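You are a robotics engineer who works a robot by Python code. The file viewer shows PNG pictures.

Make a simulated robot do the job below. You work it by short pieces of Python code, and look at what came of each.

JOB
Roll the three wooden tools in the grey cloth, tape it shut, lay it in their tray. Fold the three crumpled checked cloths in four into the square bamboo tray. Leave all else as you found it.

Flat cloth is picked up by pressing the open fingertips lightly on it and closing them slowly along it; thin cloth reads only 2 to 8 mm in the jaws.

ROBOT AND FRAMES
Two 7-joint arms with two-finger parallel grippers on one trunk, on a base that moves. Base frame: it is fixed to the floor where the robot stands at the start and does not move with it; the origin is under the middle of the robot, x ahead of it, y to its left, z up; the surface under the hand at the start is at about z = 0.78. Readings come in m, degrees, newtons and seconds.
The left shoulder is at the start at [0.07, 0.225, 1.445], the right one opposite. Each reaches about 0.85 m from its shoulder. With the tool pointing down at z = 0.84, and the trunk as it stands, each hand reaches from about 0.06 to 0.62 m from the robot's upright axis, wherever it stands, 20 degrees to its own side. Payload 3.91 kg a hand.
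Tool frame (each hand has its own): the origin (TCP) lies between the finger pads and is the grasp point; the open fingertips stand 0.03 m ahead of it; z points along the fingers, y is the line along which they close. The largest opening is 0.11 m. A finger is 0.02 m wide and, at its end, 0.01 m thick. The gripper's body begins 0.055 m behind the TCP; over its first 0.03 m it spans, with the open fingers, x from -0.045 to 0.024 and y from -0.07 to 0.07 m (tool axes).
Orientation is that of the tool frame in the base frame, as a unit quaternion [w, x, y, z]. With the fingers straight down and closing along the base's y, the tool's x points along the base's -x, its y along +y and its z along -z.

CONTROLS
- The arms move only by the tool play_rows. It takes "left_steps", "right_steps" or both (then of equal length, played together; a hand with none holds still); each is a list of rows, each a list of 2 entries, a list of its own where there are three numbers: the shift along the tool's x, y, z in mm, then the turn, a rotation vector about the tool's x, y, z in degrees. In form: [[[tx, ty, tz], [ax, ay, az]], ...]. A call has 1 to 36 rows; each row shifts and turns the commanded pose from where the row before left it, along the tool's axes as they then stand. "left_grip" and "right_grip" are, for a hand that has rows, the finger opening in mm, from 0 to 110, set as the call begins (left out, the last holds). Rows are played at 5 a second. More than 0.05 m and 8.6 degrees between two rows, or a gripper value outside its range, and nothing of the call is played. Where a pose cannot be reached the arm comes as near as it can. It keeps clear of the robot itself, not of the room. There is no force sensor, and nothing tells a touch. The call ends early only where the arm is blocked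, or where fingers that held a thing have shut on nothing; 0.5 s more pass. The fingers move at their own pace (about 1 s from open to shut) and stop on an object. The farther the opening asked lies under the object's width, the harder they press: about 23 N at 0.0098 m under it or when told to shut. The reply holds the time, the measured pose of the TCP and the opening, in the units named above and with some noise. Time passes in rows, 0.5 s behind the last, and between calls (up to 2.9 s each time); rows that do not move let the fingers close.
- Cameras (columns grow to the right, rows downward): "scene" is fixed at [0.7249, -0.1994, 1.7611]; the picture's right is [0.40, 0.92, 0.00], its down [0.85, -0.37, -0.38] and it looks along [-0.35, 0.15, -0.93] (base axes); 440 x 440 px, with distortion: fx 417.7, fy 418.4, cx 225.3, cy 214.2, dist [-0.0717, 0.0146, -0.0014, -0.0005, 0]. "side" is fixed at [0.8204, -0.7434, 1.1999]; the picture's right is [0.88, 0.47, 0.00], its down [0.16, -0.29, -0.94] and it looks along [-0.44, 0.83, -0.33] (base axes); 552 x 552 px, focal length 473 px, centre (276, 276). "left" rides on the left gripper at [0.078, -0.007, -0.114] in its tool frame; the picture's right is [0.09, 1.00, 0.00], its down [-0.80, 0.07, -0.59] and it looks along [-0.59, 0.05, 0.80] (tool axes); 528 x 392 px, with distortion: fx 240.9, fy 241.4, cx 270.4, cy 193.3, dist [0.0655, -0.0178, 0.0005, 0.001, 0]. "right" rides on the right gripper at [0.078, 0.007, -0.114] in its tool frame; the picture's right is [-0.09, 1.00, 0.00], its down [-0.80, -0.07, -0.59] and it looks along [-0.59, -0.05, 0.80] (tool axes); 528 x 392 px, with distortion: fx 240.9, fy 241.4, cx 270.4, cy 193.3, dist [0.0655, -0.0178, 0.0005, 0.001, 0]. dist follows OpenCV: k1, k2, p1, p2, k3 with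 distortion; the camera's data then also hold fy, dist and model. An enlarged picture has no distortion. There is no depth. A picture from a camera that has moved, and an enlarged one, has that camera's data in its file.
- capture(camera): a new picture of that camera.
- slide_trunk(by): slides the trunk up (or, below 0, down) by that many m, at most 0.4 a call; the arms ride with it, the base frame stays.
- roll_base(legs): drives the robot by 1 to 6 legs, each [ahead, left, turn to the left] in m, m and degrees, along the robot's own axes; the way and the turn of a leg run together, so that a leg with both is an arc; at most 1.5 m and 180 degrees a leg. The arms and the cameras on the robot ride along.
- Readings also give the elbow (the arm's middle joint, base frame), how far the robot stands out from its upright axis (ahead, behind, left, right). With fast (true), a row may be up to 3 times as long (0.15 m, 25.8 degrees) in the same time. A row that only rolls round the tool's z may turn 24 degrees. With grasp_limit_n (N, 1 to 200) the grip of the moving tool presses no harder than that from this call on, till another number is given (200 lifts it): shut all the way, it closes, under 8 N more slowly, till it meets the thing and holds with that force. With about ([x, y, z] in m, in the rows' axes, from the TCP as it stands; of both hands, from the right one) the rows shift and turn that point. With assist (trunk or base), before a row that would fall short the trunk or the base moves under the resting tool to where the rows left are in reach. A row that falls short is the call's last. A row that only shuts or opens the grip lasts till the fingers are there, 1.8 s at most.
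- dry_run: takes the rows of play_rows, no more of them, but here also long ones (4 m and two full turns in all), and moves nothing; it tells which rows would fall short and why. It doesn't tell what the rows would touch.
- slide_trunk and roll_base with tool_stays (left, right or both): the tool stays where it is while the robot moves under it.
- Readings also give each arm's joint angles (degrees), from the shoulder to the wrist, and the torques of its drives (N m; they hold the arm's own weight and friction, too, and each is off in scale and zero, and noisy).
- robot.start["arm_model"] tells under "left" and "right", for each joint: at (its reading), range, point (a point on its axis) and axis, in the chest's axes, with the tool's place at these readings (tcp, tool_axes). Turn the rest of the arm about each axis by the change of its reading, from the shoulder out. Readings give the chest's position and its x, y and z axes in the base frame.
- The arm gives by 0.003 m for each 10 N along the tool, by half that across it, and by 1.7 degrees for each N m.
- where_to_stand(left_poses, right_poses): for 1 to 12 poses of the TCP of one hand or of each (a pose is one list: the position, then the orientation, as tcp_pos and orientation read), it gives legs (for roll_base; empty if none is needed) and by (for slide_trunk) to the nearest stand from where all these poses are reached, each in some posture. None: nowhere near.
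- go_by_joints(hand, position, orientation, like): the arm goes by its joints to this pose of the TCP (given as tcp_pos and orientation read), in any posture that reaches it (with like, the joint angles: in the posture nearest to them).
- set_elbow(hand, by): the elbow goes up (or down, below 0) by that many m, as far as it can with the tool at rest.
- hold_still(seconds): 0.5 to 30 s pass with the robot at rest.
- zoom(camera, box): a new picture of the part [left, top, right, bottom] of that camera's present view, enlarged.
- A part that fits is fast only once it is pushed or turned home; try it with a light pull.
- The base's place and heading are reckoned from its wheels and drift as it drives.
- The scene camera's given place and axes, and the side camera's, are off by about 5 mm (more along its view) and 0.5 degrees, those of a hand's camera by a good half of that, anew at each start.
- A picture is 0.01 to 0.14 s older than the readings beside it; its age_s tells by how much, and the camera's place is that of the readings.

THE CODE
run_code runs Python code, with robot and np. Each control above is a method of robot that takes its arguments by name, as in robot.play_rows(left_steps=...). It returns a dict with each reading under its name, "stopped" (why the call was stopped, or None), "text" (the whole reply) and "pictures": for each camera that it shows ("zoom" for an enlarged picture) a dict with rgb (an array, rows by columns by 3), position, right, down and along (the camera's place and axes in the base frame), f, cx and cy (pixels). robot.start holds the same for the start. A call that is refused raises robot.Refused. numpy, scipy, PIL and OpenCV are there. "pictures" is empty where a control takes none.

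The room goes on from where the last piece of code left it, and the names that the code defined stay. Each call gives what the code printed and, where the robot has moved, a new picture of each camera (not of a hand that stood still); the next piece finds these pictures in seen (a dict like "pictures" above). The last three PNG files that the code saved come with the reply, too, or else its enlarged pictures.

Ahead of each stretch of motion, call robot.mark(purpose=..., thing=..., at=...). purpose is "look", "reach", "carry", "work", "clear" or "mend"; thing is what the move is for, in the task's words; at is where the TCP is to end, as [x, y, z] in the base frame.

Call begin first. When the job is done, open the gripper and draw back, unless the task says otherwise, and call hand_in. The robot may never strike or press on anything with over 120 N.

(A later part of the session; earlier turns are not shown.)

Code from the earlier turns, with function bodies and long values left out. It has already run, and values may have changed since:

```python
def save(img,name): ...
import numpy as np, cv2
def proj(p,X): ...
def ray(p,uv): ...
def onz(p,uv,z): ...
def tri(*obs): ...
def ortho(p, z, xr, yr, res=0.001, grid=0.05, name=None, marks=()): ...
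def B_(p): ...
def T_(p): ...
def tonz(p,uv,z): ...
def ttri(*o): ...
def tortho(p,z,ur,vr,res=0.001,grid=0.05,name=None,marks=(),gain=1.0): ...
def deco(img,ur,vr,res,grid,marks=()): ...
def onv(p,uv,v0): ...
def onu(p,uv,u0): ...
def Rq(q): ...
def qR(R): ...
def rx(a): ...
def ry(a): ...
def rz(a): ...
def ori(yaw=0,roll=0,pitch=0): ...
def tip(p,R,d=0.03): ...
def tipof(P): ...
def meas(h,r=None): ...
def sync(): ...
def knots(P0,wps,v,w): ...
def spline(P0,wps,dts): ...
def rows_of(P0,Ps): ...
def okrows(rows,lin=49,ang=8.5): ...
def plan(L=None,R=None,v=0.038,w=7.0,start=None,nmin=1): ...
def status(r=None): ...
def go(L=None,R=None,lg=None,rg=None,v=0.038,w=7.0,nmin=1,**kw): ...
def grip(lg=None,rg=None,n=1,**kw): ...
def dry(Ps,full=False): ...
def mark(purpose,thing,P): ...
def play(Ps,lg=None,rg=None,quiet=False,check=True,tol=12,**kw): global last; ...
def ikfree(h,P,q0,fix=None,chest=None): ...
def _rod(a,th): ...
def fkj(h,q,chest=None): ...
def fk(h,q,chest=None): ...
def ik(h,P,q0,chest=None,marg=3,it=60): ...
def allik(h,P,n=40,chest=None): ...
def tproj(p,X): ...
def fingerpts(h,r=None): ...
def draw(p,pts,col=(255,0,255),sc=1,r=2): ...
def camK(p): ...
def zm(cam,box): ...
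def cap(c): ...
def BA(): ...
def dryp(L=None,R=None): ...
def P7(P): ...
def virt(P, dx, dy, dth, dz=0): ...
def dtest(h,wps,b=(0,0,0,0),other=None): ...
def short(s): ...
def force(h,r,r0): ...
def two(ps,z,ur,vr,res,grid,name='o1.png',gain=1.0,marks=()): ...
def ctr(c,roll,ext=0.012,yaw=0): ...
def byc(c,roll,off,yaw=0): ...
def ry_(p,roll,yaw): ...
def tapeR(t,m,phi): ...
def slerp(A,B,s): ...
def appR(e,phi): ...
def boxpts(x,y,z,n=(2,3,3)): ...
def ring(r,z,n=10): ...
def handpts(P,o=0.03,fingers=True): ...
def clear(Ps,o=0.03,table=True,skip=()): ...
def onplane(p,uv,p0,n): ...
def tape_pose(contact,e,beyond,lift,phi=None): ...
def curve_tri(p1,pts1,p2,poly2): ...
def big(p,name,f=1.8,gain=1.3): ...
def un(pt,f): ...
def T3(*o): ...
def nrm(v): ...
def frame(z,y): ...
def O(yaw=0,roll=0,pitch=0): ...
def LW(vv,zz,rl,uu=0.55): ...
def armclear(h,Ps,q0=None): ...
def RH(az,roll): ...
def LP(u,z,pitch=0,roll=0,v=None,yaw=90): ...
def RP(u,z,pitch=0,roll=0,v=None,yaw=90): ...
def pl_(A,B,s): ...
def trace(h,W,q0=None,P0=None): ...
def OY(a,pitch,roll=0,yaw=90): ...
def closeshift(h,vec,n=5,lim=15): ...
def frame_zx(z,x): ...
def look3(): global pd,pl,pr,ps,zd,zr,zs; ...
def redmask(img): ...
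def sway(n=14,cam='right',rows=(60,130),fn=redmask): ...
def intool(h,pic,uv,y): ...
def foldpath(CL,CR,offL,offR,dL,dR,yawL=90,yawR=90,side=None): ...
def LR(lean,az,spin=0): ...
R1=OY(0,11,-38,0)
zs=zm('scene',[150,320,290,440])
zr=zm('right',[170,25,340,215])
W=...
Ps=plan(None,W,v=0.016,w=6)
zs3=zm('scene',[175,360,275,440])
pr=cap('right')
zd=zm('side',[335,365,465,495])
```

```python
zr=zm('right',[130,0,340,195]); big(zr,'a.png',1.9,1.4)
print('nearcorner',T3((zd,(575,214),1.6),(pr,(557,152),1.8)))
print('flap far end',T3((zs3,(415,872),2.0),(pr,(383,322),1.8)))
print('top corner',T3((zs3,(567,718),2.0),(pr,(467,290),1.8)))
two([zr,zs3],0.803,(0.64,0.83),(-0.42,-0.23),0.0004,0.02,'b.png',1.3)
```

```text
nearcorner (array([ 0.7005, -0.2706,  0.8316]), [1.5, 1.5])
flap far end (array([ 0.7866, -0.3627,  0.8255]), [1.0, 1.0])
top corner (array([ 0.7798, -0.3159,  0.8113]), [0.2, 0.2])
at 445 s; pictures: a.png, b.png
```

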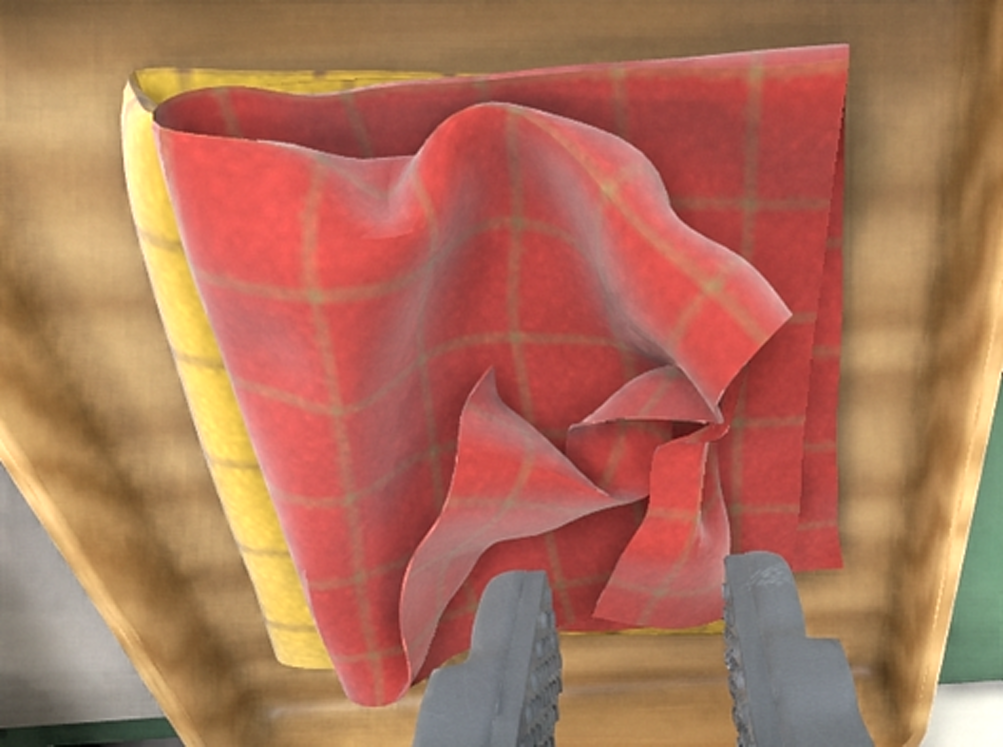

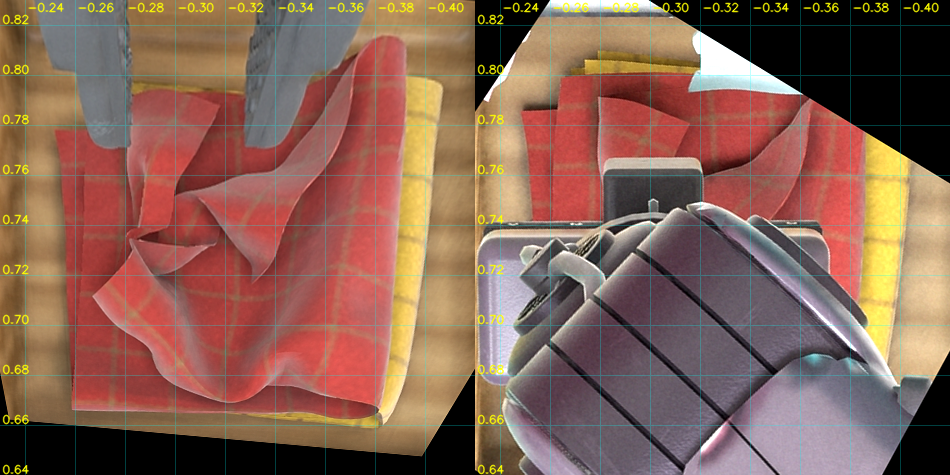

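```python
zr_prev=zr
RS=O(0,-6,14)
W=[tip((0.722,-0.362,0.84),RS)]
Ps=plan(None,W,v=0.022); clear(Ps,0.028)
mark('work','red checked cloth',W[-1])
play(Ps,rg=0)
zs3=zm('scene',[175,360,275,440]); big(zs3,'a.png',2.0,1.3)
zr=zm('right',[190,20,440,230]); big(zr,'b.png',1.9,1.4)
```

```text
clear mm {'right': {'towels': 18, 'poster2': 38, 'poster3': 28, 'poster4': 33, 'bodyz': 129}}
  left tip [0.6506 0.2143 0.9043] err mm [ 0.7 -0.6 -0.6] deg [-0.2  0.2 -0.3] open 0.0 elb [0.38 0.37 1.32] q [  89   63 -116   99  -53  -11   99]
  right tip [ 0.7215 -0.362   0.8403] err mm [-0.4 -0.1  0.4] deg [ 0.2  0.2 -0.1] open 0.0 elb [ 0.47 -0.5   1.28] q [  80   36 -116   78  -51  -15  132]
  t 446.6 chest [0.1756, -0.0937, 1.3348] stopped None
at 447 s; pictures: scene, right, side, a.png, b.png
```

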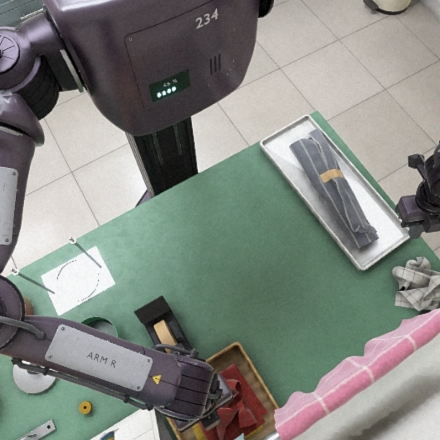

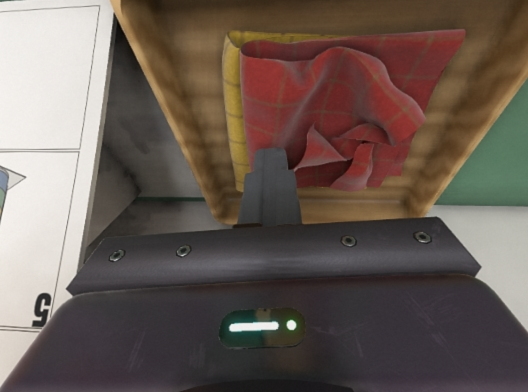

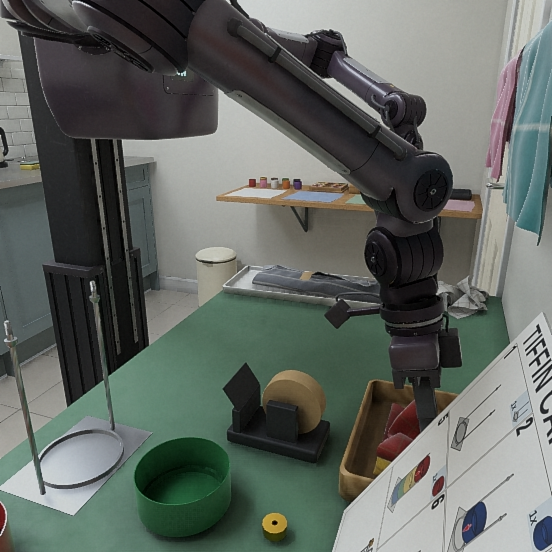

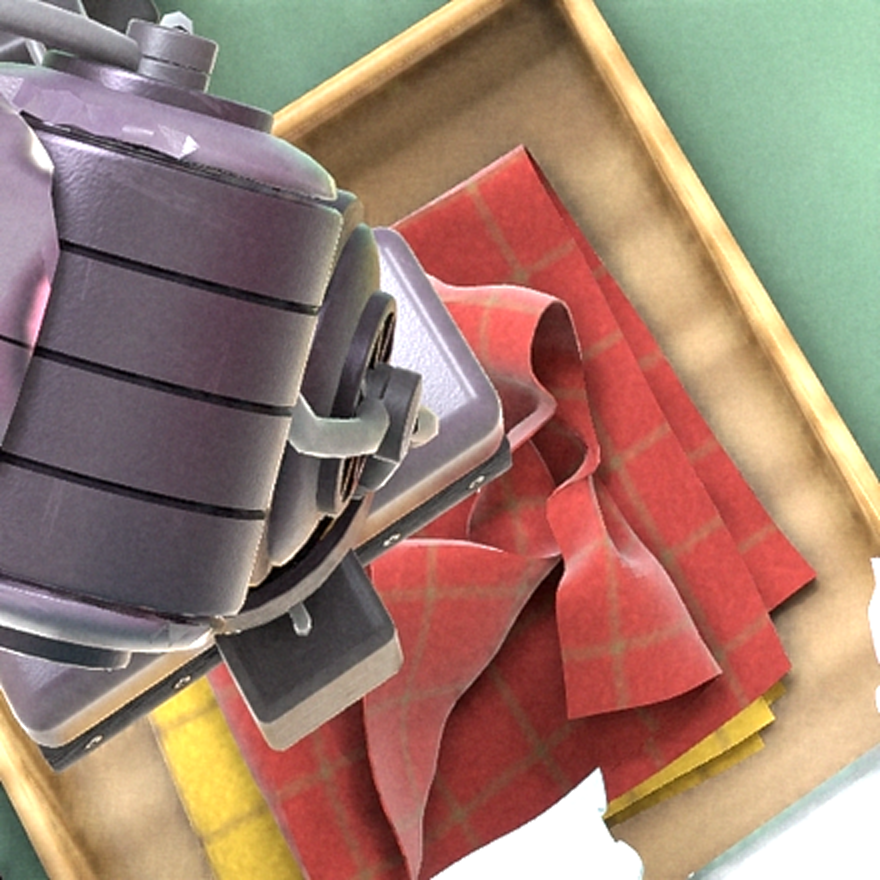

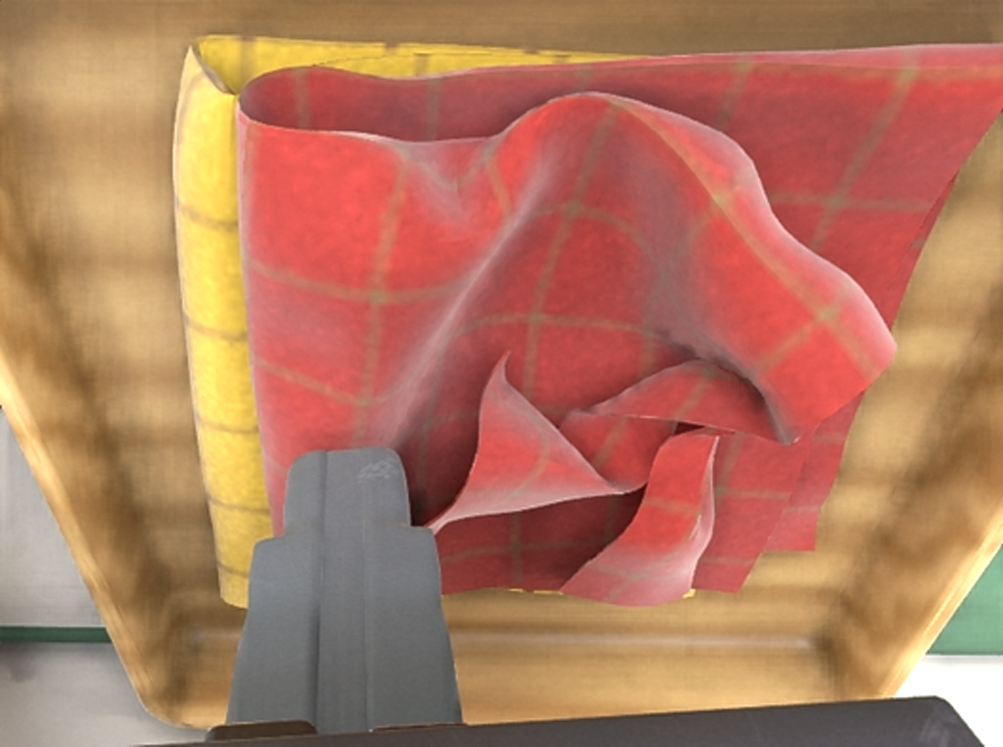

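```python
for nm,q0,q1 in (('flap corner',(491,367),(508,350)),('flap bend',(612,495),(620,491)),('flap grid',(525,458),(545,458)),('surf a',(516,338),(535,320)),('surf b',(515,224),(574,209)),('surf c',(338,409),(367,401)),('surf d',(316,297),(378,298)),('surf e',(425,345),(462,325)),('zig tip',(570,428),(583,412)),('near corner',(792,315),(895,352)),('edge kink',(718,418),(792,441)),('inner grid',(690,520),(688,511)),('inner corner',(595,616),(562,593)),('shoulder',(510,108),(612,101)),('near grid',(712,287),(824,316)),('near grid2',(607,185),(722,200))):
    print(nm,T3((zr_prev,q0,1.9),(zr,q1,1.9)))
```

```text
flap corner (array([ 0.72  , -0.3319,  0.797 ]), [0.1, 0.1])
flap bend (array([ 0.7435, -0.3076,  0.8149]), [0.2, 0.2])
flap grid (array([ 0.7298, -0.3247,  0.8197]), [0.4, 0.4])
surf a (array([ 0.7169, -0.3263,  0.791 ]), [0.2, 0.2])
surf b (array([ 0.6919, -0.3214,  0.7949]), [0.2, 0.2])
surf c (array([ 0.7142, -0.3597,  0.821 ]), [0.0, 0.0])
surf d (array([ 0.6916, -0.3561,  0.8228]), [0.1, 0.1])
surf e (array([ 0.7087, -0.3422,  0.8064]), [0.9, 0.9])
zig tip (array([ 0.7329, -0.3158,  0.8022]), [0.4, 0.4])
near corner (array([ 0.7023, -0.2702,  0.8257]), [0.8, 0.8])
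edge kink (array([ 0.7174, -0.284 ,  0.8313]), [0.3, 0.3])
inner grid (array([ 0.7561, -0.2901,  0.8085]), [0.0, 0.0])
inner corner (array([ 0.7807, -0.3159,  0.8119]), [0.1, 0.1])
shoulder (array([ 0.6708, -0.3181,  0.8016]), [0.1, 0.1])
near grid (array([ 0.6948, -0.2844,  0.8272]), [0.2, 0.2])
near grid2 (array([ 0.68  , -0.3016,  0.8172]), [0.3, 0.3])
at 447 s; pictures: none, as the robot has not moved
```

```python
RS=O(0,-8,19)
W=[tip((0.741,-0.364,0.825),RS),tip((0.743,-0.361,0.806),RS)+(0.012,),tip((0.750,-0.335,0.802),RS),tip((0.764,-0.30,0.8025),RS),tip((0.777,-0.268,0.807),RS),tip((0.778,-0.259,0.826),RS),tip((0.745,-0.295,0.862),O(0,-4,15))]
Ps=plan(None,W,v=0.014); clear(Ps,0.0); print(len(Ps['right'])); armclear('right',Ps['right']); print(dtest('right',[w[:2] for w in W]))
print(np.round([tipof(P) for P in Ps['right']],3))
```

```text
clear mm {'right': {'disproll': 17, 'btrayL': 12, 'towels': 9, 'poster2': 28, 'poster3': 28, 'poster4': 30, 'bodyz': 84}}
18
right forearm clear mm {'towels': 13} q end [  80.   27. -111.   72.  -55.  -15.  135.] 0.1
ok
[[ 0.731 -0.363  0.835]
 [ 0.74  -0.364  0.827]
 [ 0.742 -0.363  0.815]
 [ 0.743 -0.361  0.806]
 [ 0.746 -0.349  0.803]
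 [ 0.75  -0.334  0.802]
 [ 0.755 -0.322  0.802]
 [ 0.76  -0.309  0.802]
 [ 0.765 -0.297  0.803]
 [ 0.772 -0.283  0.804]
 [ 0.776 -0.271  0.806]
 [ 0.778 -0.263  0.813]
 [ 0.778 -0.259  0.827]
 [ 0.774 -0.263  0.836]
 [ 0.767 -0.271  0.845]
 [ 0.758 -0.281  0.853]
 [ 0.75  -0.29   0.858]
 [ 0.745 -0.295  0.862]]
at 447 s; pictures: scene, side
```

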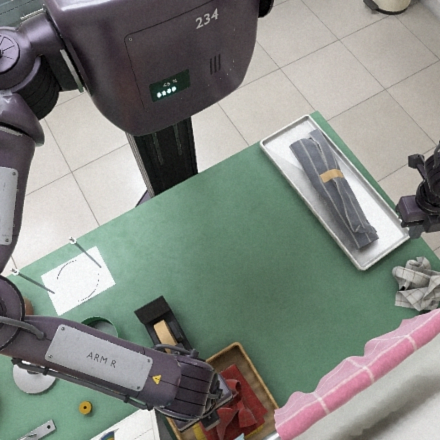

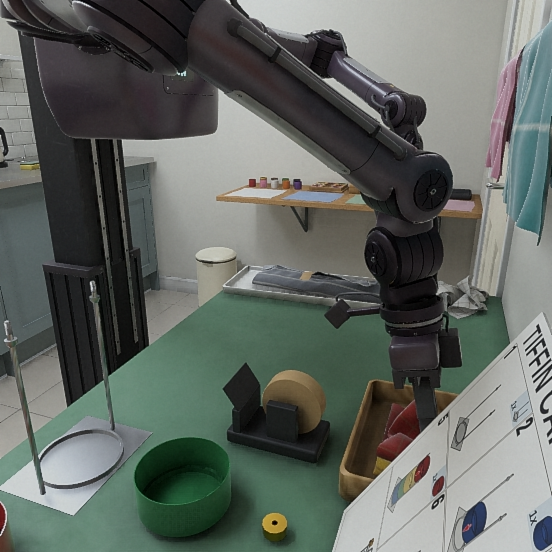

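```python
mark('work','red checked cloth',Ps['right'][9])
Pall=Ps
play({'right':Pall['right'][:10]})
zs3=zm('scene',[175,360,275,440]); big(zs3,'a.png',2.0,1.3)
zr=zm('right',[110,0,360,210]); big(zr,'b.png',1.9,1.4)
```

```text
left tip [0.6506 0.2147 0.9041] err mm [ 0.8 -0.2 -0.8] deg [-0.2  0.2 -0.3] open 0.0 elb [0.38 0.37 1.32] q [  89   63 -116   99  -53  -11   99]
  right tip [ 0.7714 -0.2831  0.8047] err mm [-0.2 -0.1  1. ] deg [ 0.2 -0.1 -0.1] open 0.0 elb [ 0.5  -0.42  1.24] q [  73   18 -114   58  -48  -19  132]
  t 449.6 chest [0.1758, -0.0929, 1.3361] stopped None
at 450 s; pictures: scene, right, side, a.png, b.png
```

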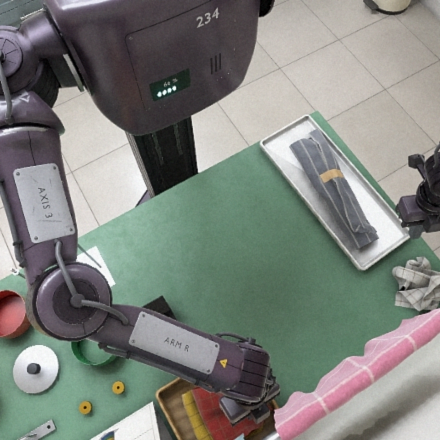

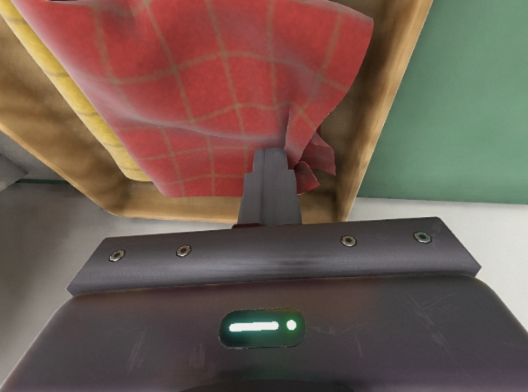

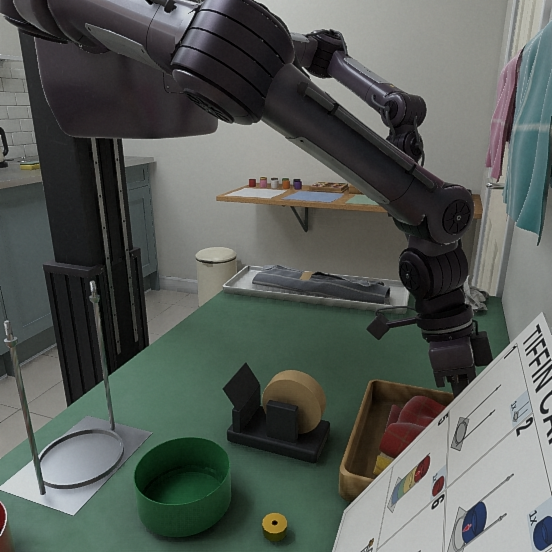

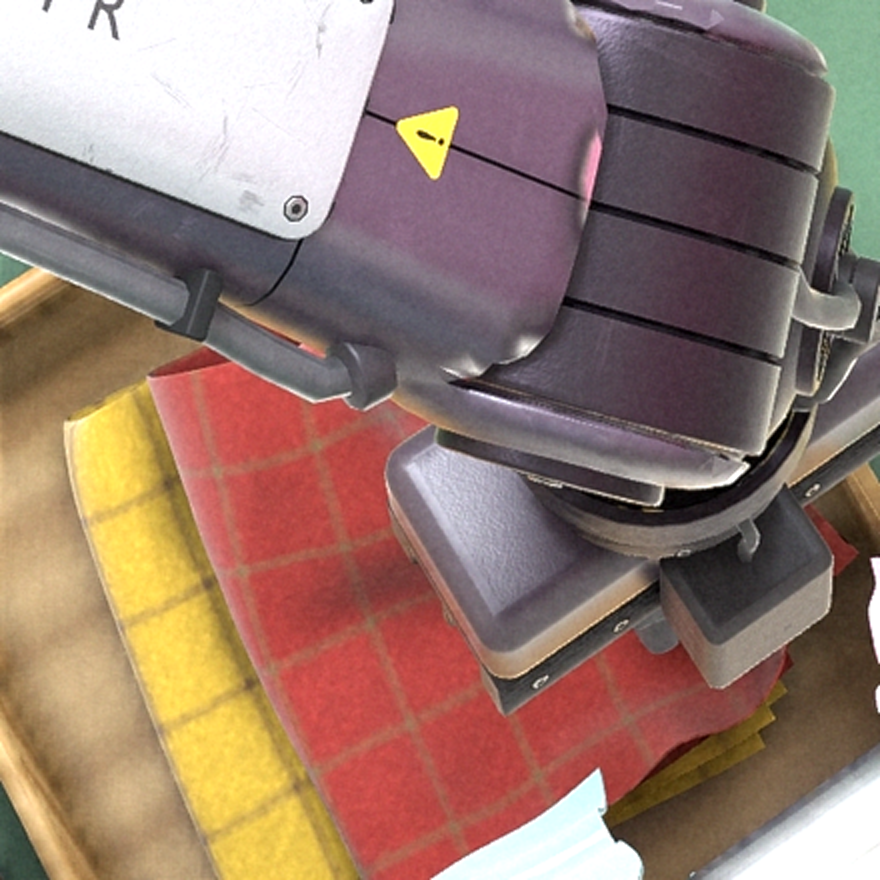

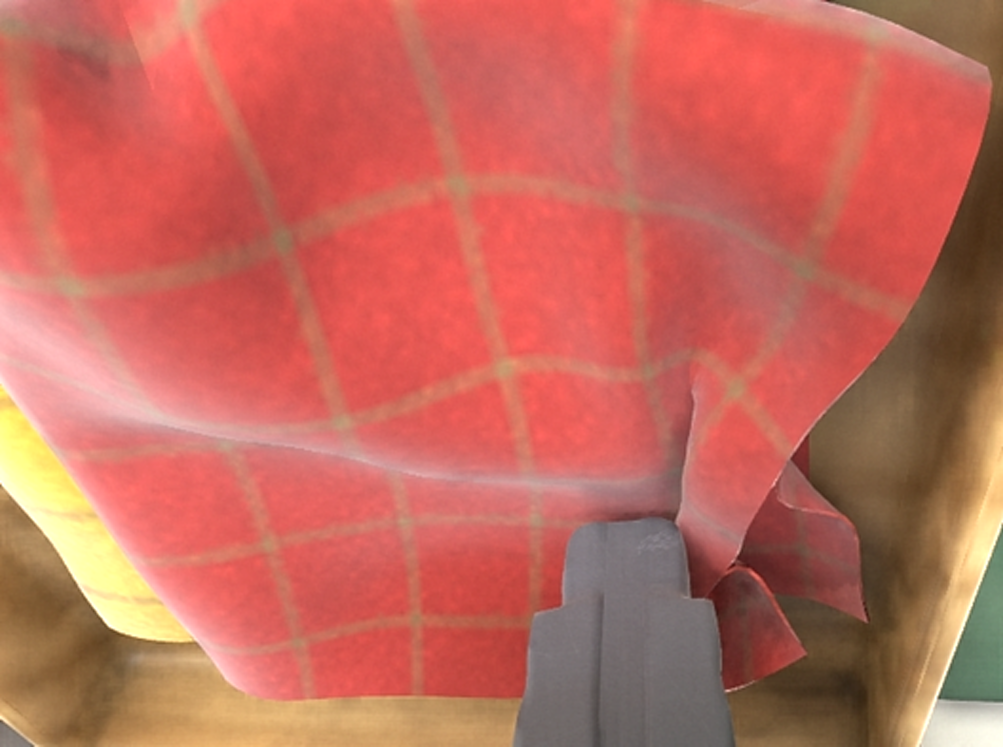

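```python
W=[tip((0.769,-0.280,0.83),RS)+(0.018,),tip((0.735,-0.29,0.865),O(0,-3,14)),tip((0.675,-0.305,0.89),O(0,0,12))]
Ps=plan(None,W,v=0.028); clear(Ps,0.0); armclear('right',Ps['right'])
mark('clear','red checked cloth',W[-1])
play(Ps)
zs3=zm('scene',[175,350,280,440]); big(zs3,'a.png',2.0,1.3)
pr=cap('right'); big(pr,'b.png',1.8,1.3)
zd=zm('side',[335,365,465,495]); big(zd,'c.png',1.6,1.7)
```

```text
clear mm {'right': {'btrayL': 28, 'towels': 14, 'bodyz': 96}}
right forearm clear mm {'towels': 18} q end [  81.   40. -108.   92.  -59.  -17.  140.] 0.0
  left tip [0.6508 0.2139 0.9039] err mm [ 1.  -0.9 -1. ] deg [-0.2  0.2 -0.3] open 0.0 elb [0.38 0.36 1.32] q [  89   63 -116   99  -53  -11   99]
  right tip [ 0.6751 -0.3056  0.8903] err mm [ 0.  -0.7  0.3] deg [ 0.1 -0.1  0.2] open 0.0 elb [ 0.46 -0.52  1.3 ] q [  83   41 -110   94  -58  -17  141]
  t 451.6 chest [0.1757, -0.0936, 1.3359] stopped None
at 452 s; pictures: scene, right, side, a.png, b.png, c.png
```

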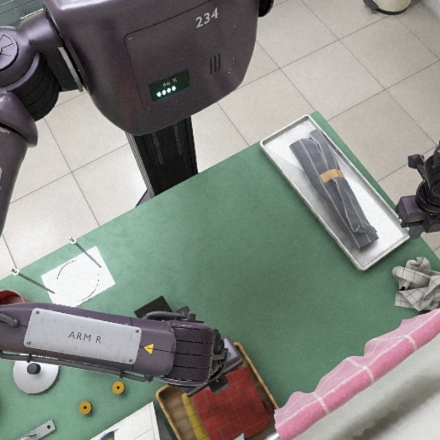

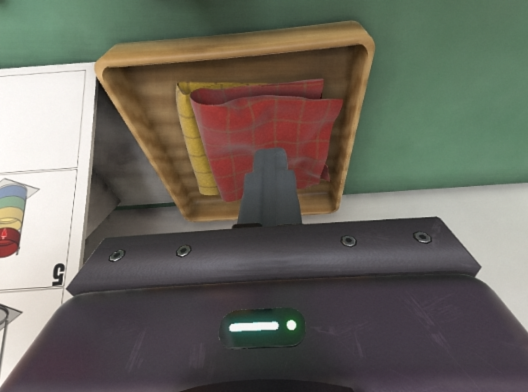

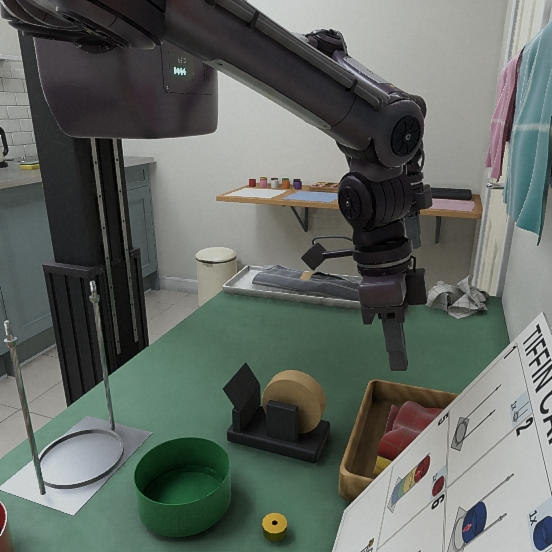

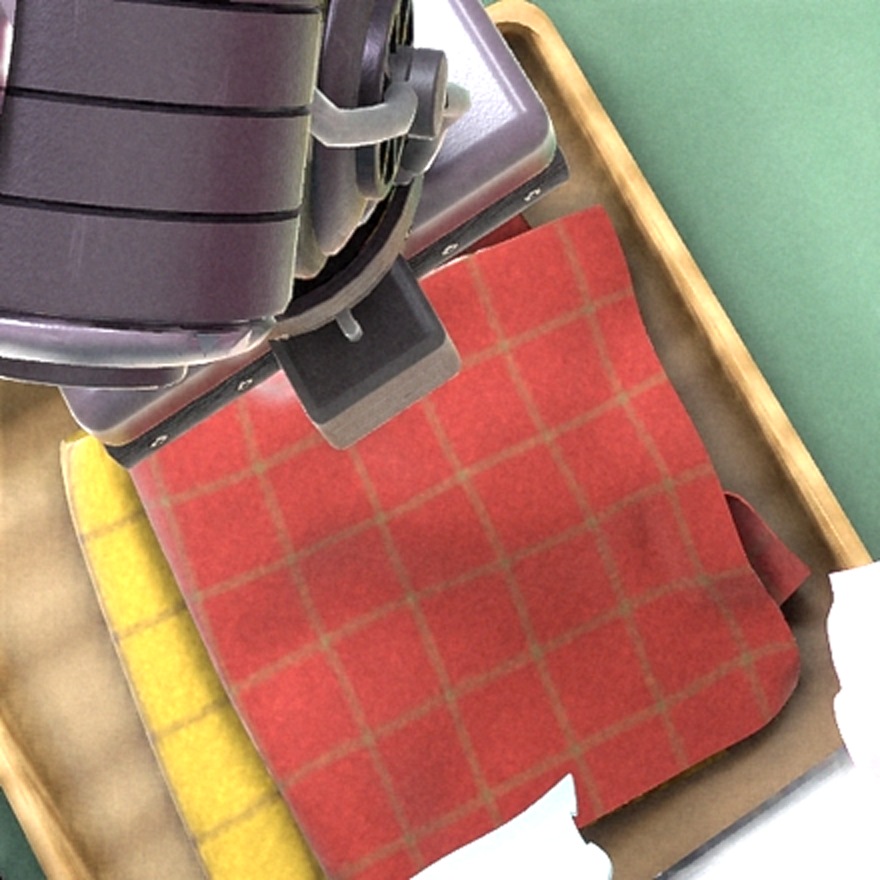

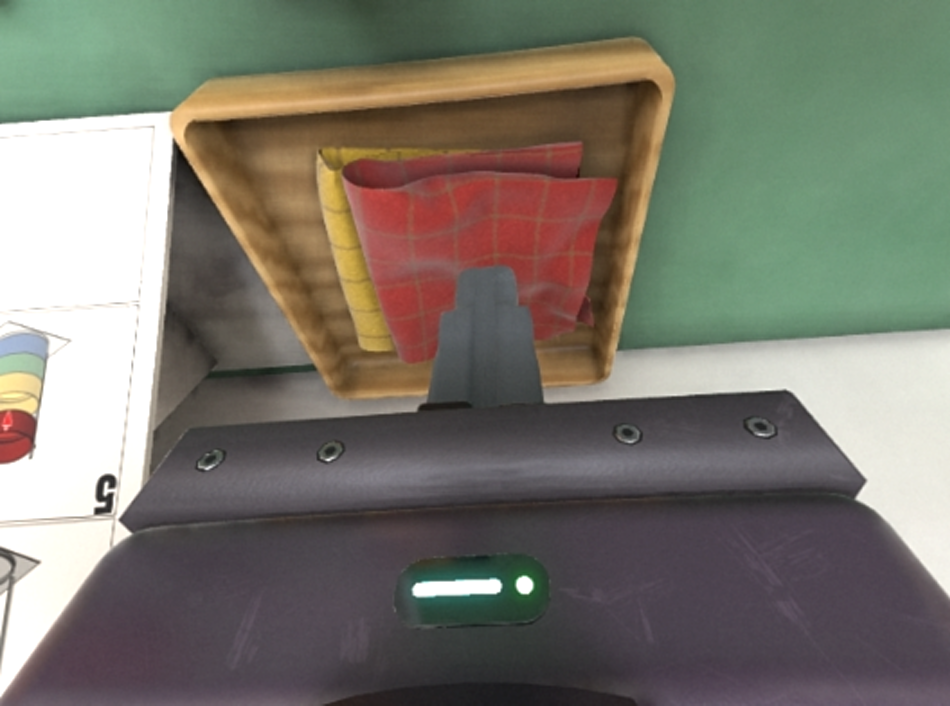

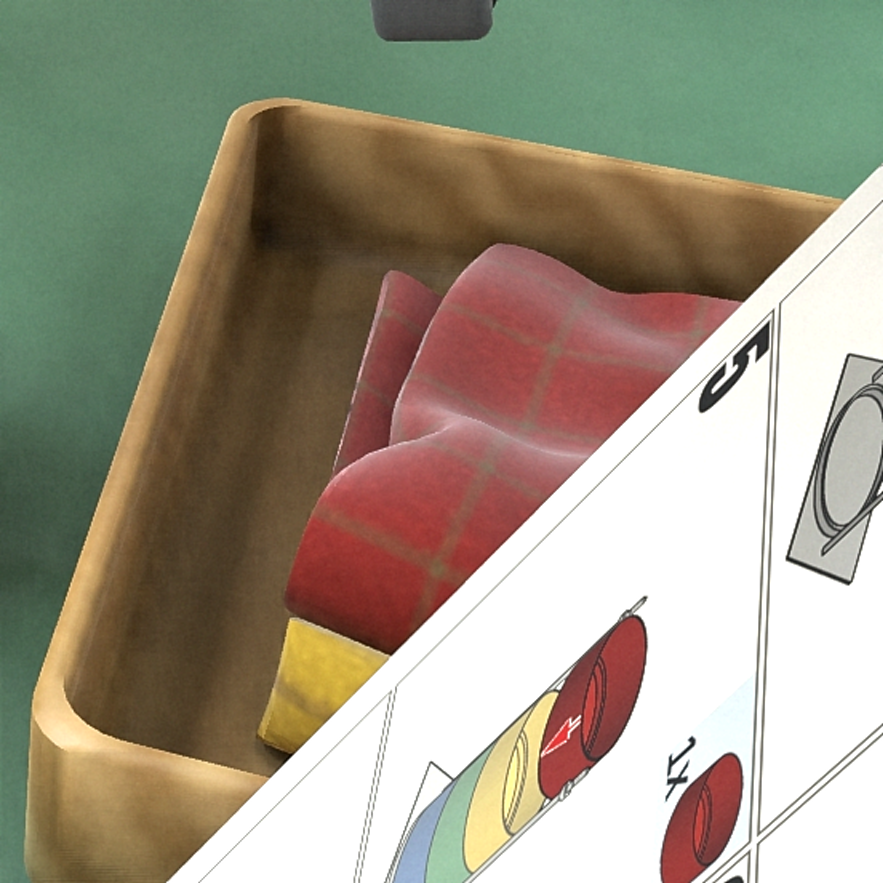

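```python
zr=zm('right',[165,60,365,215]); big(zr,'a.png',1.9,1.5)
two([zr,zs3],0.80,(0.64,0.83),(-0.42,-0.23),0.0004,0.02,'b.png',1.3)
print('top near',T3((zs3,(604,207),2.0),(pr,(616,180),1.8)))
print('bottom near',T3((zd,(388,271),1.6),(pr,(582,143),1.8)))
print('L3 far',T3((zs3,(810,572),2.0),(pr,(593,325),1.8)))
print('fold near',T3((zd,(287,600),1.6),(pr,(343,170),1.8)))
```

```text
top near (array([ 0.6868, -0.2376,  0.7979]), [0.9, 0.9])
bottom near (array([ 0.6654, -0.258 ,  0.8018]), [0.8, 0.8])
L3 far (array([ 0.7868, -0.2403,  0.8051]), [1.1, 1.1])
fold near (array([ 0.6632, -0.3733,  0.8085]), [0.4, 0.4])
at 452 s; pictures: a.png, b.png
```

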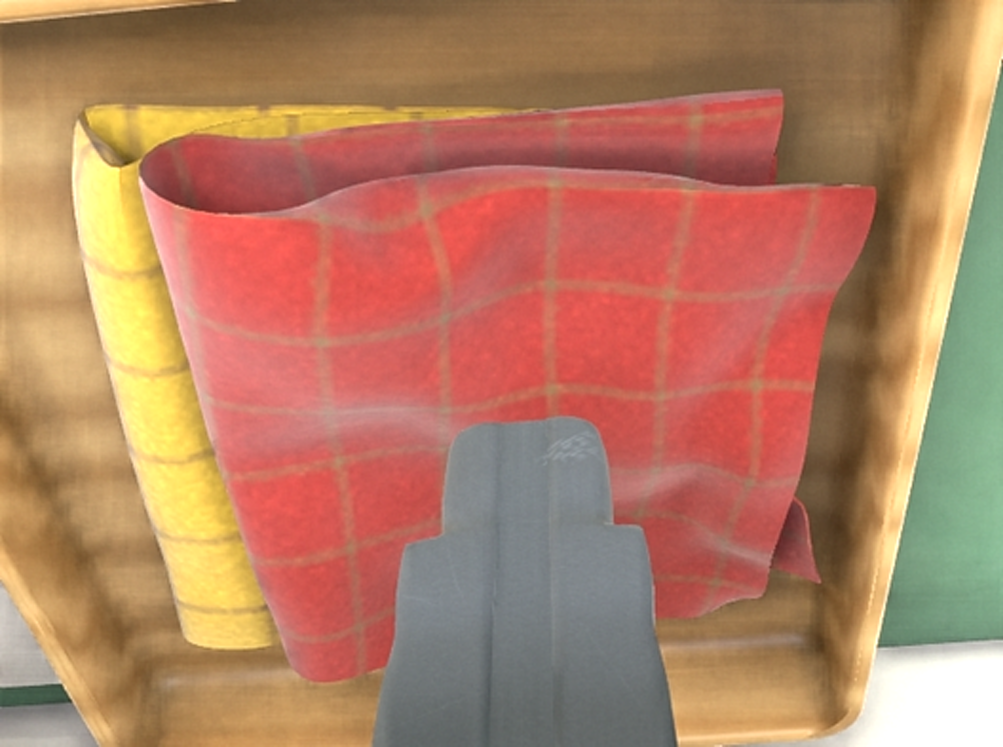

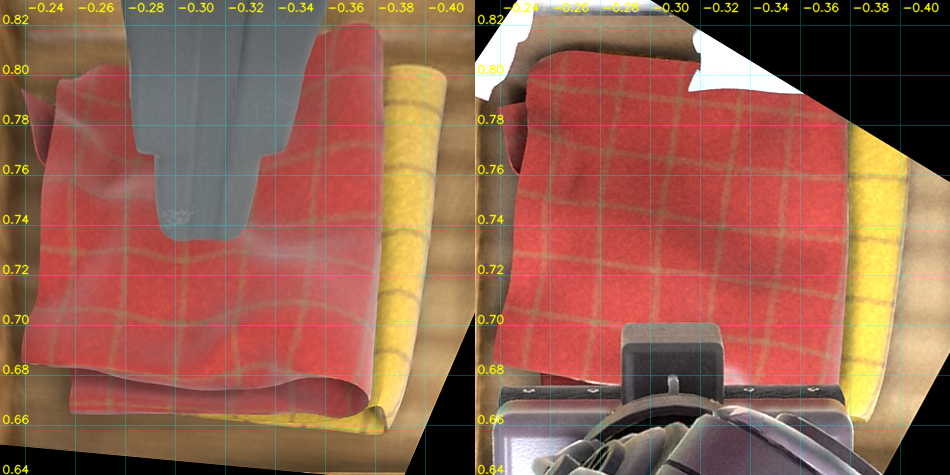

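```python
for sq in ((547,435),(465,472),(382,517),(293,556),(507,345),(595,520),(510,562),(413,598),(327,640),(627,398),(672,484)):
    best=min((max(T3((zs3,sq,2.0),(zr,q,1.9))[1]),q) for q in ((553,389),(447,408),(330,410),(550,287),(445,320),(320,342),(670,293),(657,395),(757,385),(777,292),(340,462),(748,483),(633,515),(722,545),(352,548)))
    print(sq,best[1],T3((zs3,sq,2.0),(zr,best[1],1.9)))
```

```text
(547, 435) (657, 395) (array([ 0.7252, -0.2801,  0.8063]), [1.0, 1.0])
(465, 472) (550, 287) (array([ 0.723 , -0.3024,  0.7646]), [0.5, 0.5])
(382, 517) (447, 408) (array([ 0.7193, -0.3252,  0.813 ]), [0.4, 0.4])
(293, 556) (330, 410) (array([ 0.7151, -0.3488,  0.8161]), [0.5, 0.5])
(507, 345) (722, 545) (array([ 0.7007, -0.2776,  0.8785]), [0.3, 0.3])
(595, 520) (657, 395) (array([ 0.7502, -0.2785,  0.7737]), [0.2, 0.2])
(510, 562) (550, 287) (array([ 0.7502, -0.3035,  0.7211]), [0.0, 0.0])
(413, 598) (447, 408) (array([ 0.7405, -0.329 ,  0.7849]), [0.4, 0.4])
(327, 640) (340, 462) (array([ 0.7362, -0.3518,  0.8072]), [0.6, 0.6])
(627, 398) (757, 385) (array([ 0.7288, -0.2577,  0.8008]), [1.0, 1.0])
(672, 484) (748, 483) (array([ 0.7515, -0.2592,  0.8072]), [1.2, 1.2])
at 452 s; pictures: none, as the robot has not moved
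```

```python
RS=O(0,0,9)
W=[tip((0.716,-0.302,0.83),RS),tip((0.724,-0.300,0.8015),RS)+(0.014,),tip((0.716,-0.308,0.8005),RS)+(0.008,),tip((0.707,-0.317,0.8015),RS)+(0.008,),tip((0.704,-0.318,0.825),RS)+(0.016,),tip((0.665,-0.30,0.885),O(8,0,10))]
Ps=plan(None,W,v=0.03); clear(Ps,0.0); armclear('right',Ps['right']); print(np.round([tipof(P) for P in Ps['right']],3))
mark('work','red checked cloth',W[3])
play(Ps)
zs3=zm('scene',[175,350,280,440]); big(zs3,'a.png',2.0,1.3)
zr=zm('right',[165,60,365,215]); big(zr,'c.png',1.9,1.5)
two([zr,zs3],0.80,(0.64,0.83),(-0.42,-0.23),0.0004,0.02,'b.png',1.3)
```

```text
clear mm {'right': {'disproll': 38, 'towels': 19, 'bodyz': 101}}
right forearm clear mm {'towels': 33} q end [  83.   38. -111.   92.  -59.  -14.  134.] 0.0
[[ 0.686 -0.304  0.875]
 [ 0.703 -0.303  0.852]
 [ 0.716 -0.302  0.831]
 [ 0.721 -0.301  0.814]
 [ 0.724 -0.3    0.802]
 [ 0.721 -0.303  0.801]
 [ 0.714 -0.31   0.801]
 [ 0.709 -0.316  0.801]
 [ 0.706 -0.318  0.808]
 [ 0.704 -0.318  0.826]
 [ 0.693 -0.313  0.848]
 [ 0.676 -0.305  0.871]
 [ 0.665 -0.3    0.885]]
  left tip [0.6503 0.214  0.9043] err mm [ 0.5 -0.8 -0.6] deg [-0.2  0.2 -0.3] open 0.0 elb [0.38 0.37 1.32] q [  89   63 -116   99  -53  -11   99]
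  right tip [ 0.6648 -0.3014  0.8864] err mm [-0.2 -1.4  1.4] deg [0. 0. 0.] open 0.0 elb [ 0.47 -0.52  1.3 ] q [  83   39 -111   94  -59  -15  134]
  t 454.7 chest [0.1751, -0.0939, 1.3348] stopped None
at 455 s; pictures: scene, right, side, a.png, c.png, b.png
```

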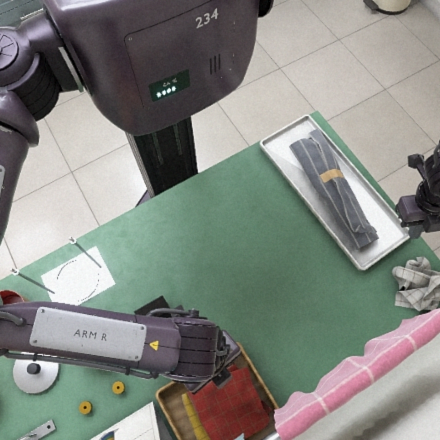

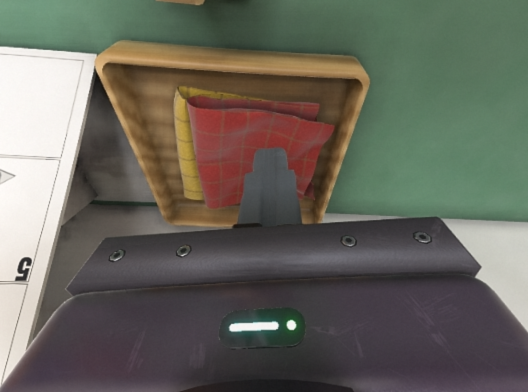

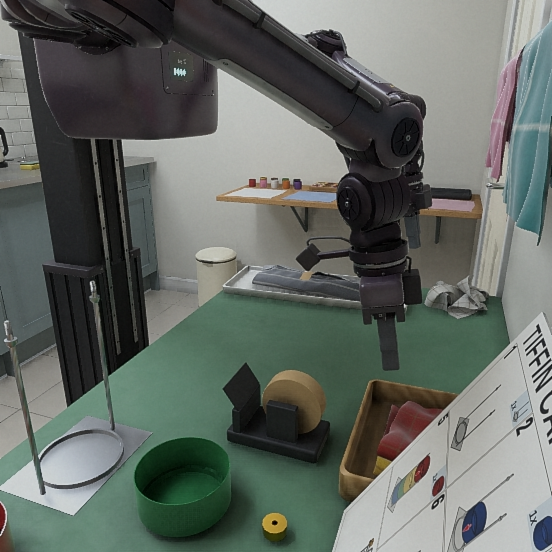

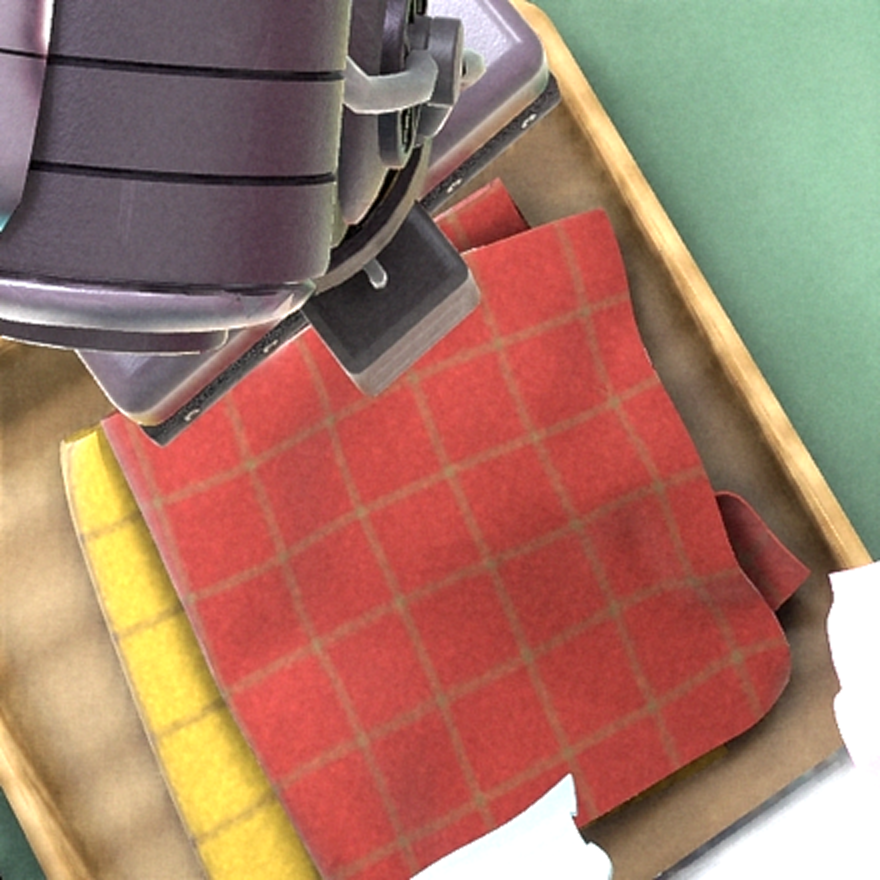

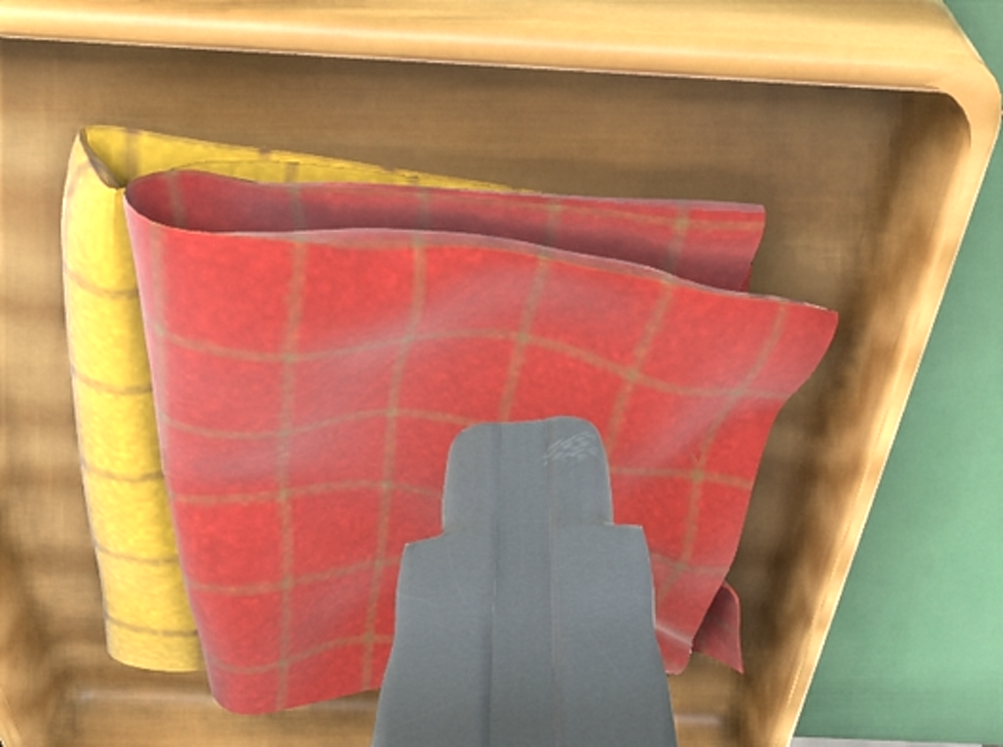

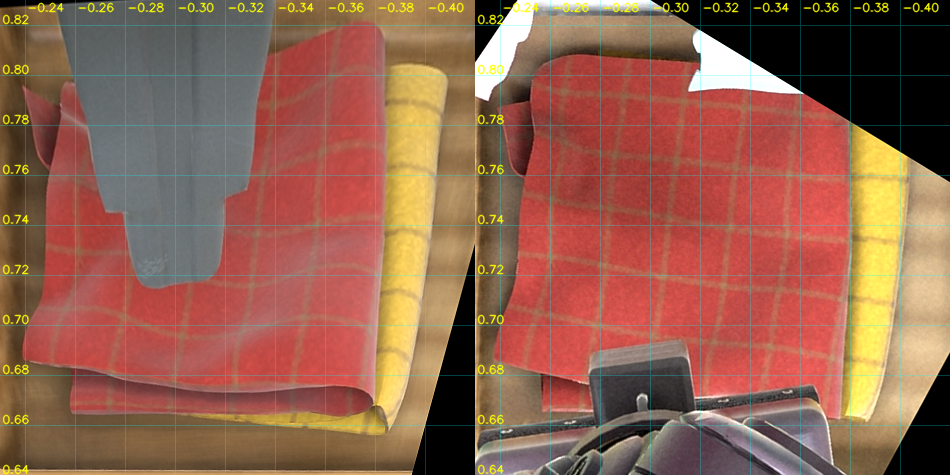

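```python
RS=O(0,0,9)
W=[tip((0.712,-0.29,0.83),RS),tip((0.72,-0.288,0.7965),RS)+(0.014,),tip((0.714,-0.297,0.796),RS)+(0.007,),tip((0.706,-0.307,0.7965),RS)+(0.007,),tip((0.704,-0.308,0.822),RS)+(0.014,),tip((0.665,-0.30,0.885),O(8,0,10))]
Ps=plan(None,W,v=0.03); clear(Ps,0.0); print(np.round([tipof(P) for P in Ps['right']],4))
mark('work','red checked cloth',W[3])
play(Ps)
zs3=zm('scene',[175,350,280,440]); big(zs3,'a.png',2.0,1.3)
zr=zm('right',[165,60,365,215]); big(zr,'c.png',1.9,1.5)
two([zr,zs3],0.80,(0.64,0.83),(-0.42,-0.23),0.0004,0.02,'b.png',1.3)
```

```text
clear mm {'right': {'disproll': 34, 'btrayL': 36, 'towels': 24, 'bodyz': 96}}
[[ 0.6786 -0.2971  0.8711]
 [ 0.6985 -0.2929  0.8499]
 [ 0.7118 -0.29    0.8304]
 [ 0.7165 -0.2889  0.8135]
 [ 0.7195 -0.2881  0.7995]
 [ 0.7192 -0.2892  0.7963]
 [ 0.7147 -0.2961  0.796 ]
 [ 0.71   -0.3024  0.7961]
 [ 0.7061 -0.307   0.7965]
 [ 0.705  -0.3077  0.8059]
 [ 0.7038 -0.308   0.8233]
 [ 0.6931 -0.3059  0.8456]
 [ 0.676  -0.3023  0.8701]
 [ 0.665  -0.3     0.885 ]]
  left tip [0.6508 0.214  0.9039] err mm [ 0.9 -0.9 -1. ] deg [-0.1  0.2 -0.3] open 0.0 elb [0.38 0.37 1.32] q [  89   63 -116   99  -54  -11   99]
  right tip [ 0.6651 -0.3001  0.8862] err mm [-0.  -0.1  1.2] deg [ 0.  -0.2  0.1] open 0.0 elb [ 0.47 -0.52  1.3 ] q [  83   40 -111   94  -59  -15  135]
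  t 458.2 chest [0.1757, -0.0936, 1.3341] stopped None
at 458 s; pictures: scene, side, a.png, c.png, b.png
```

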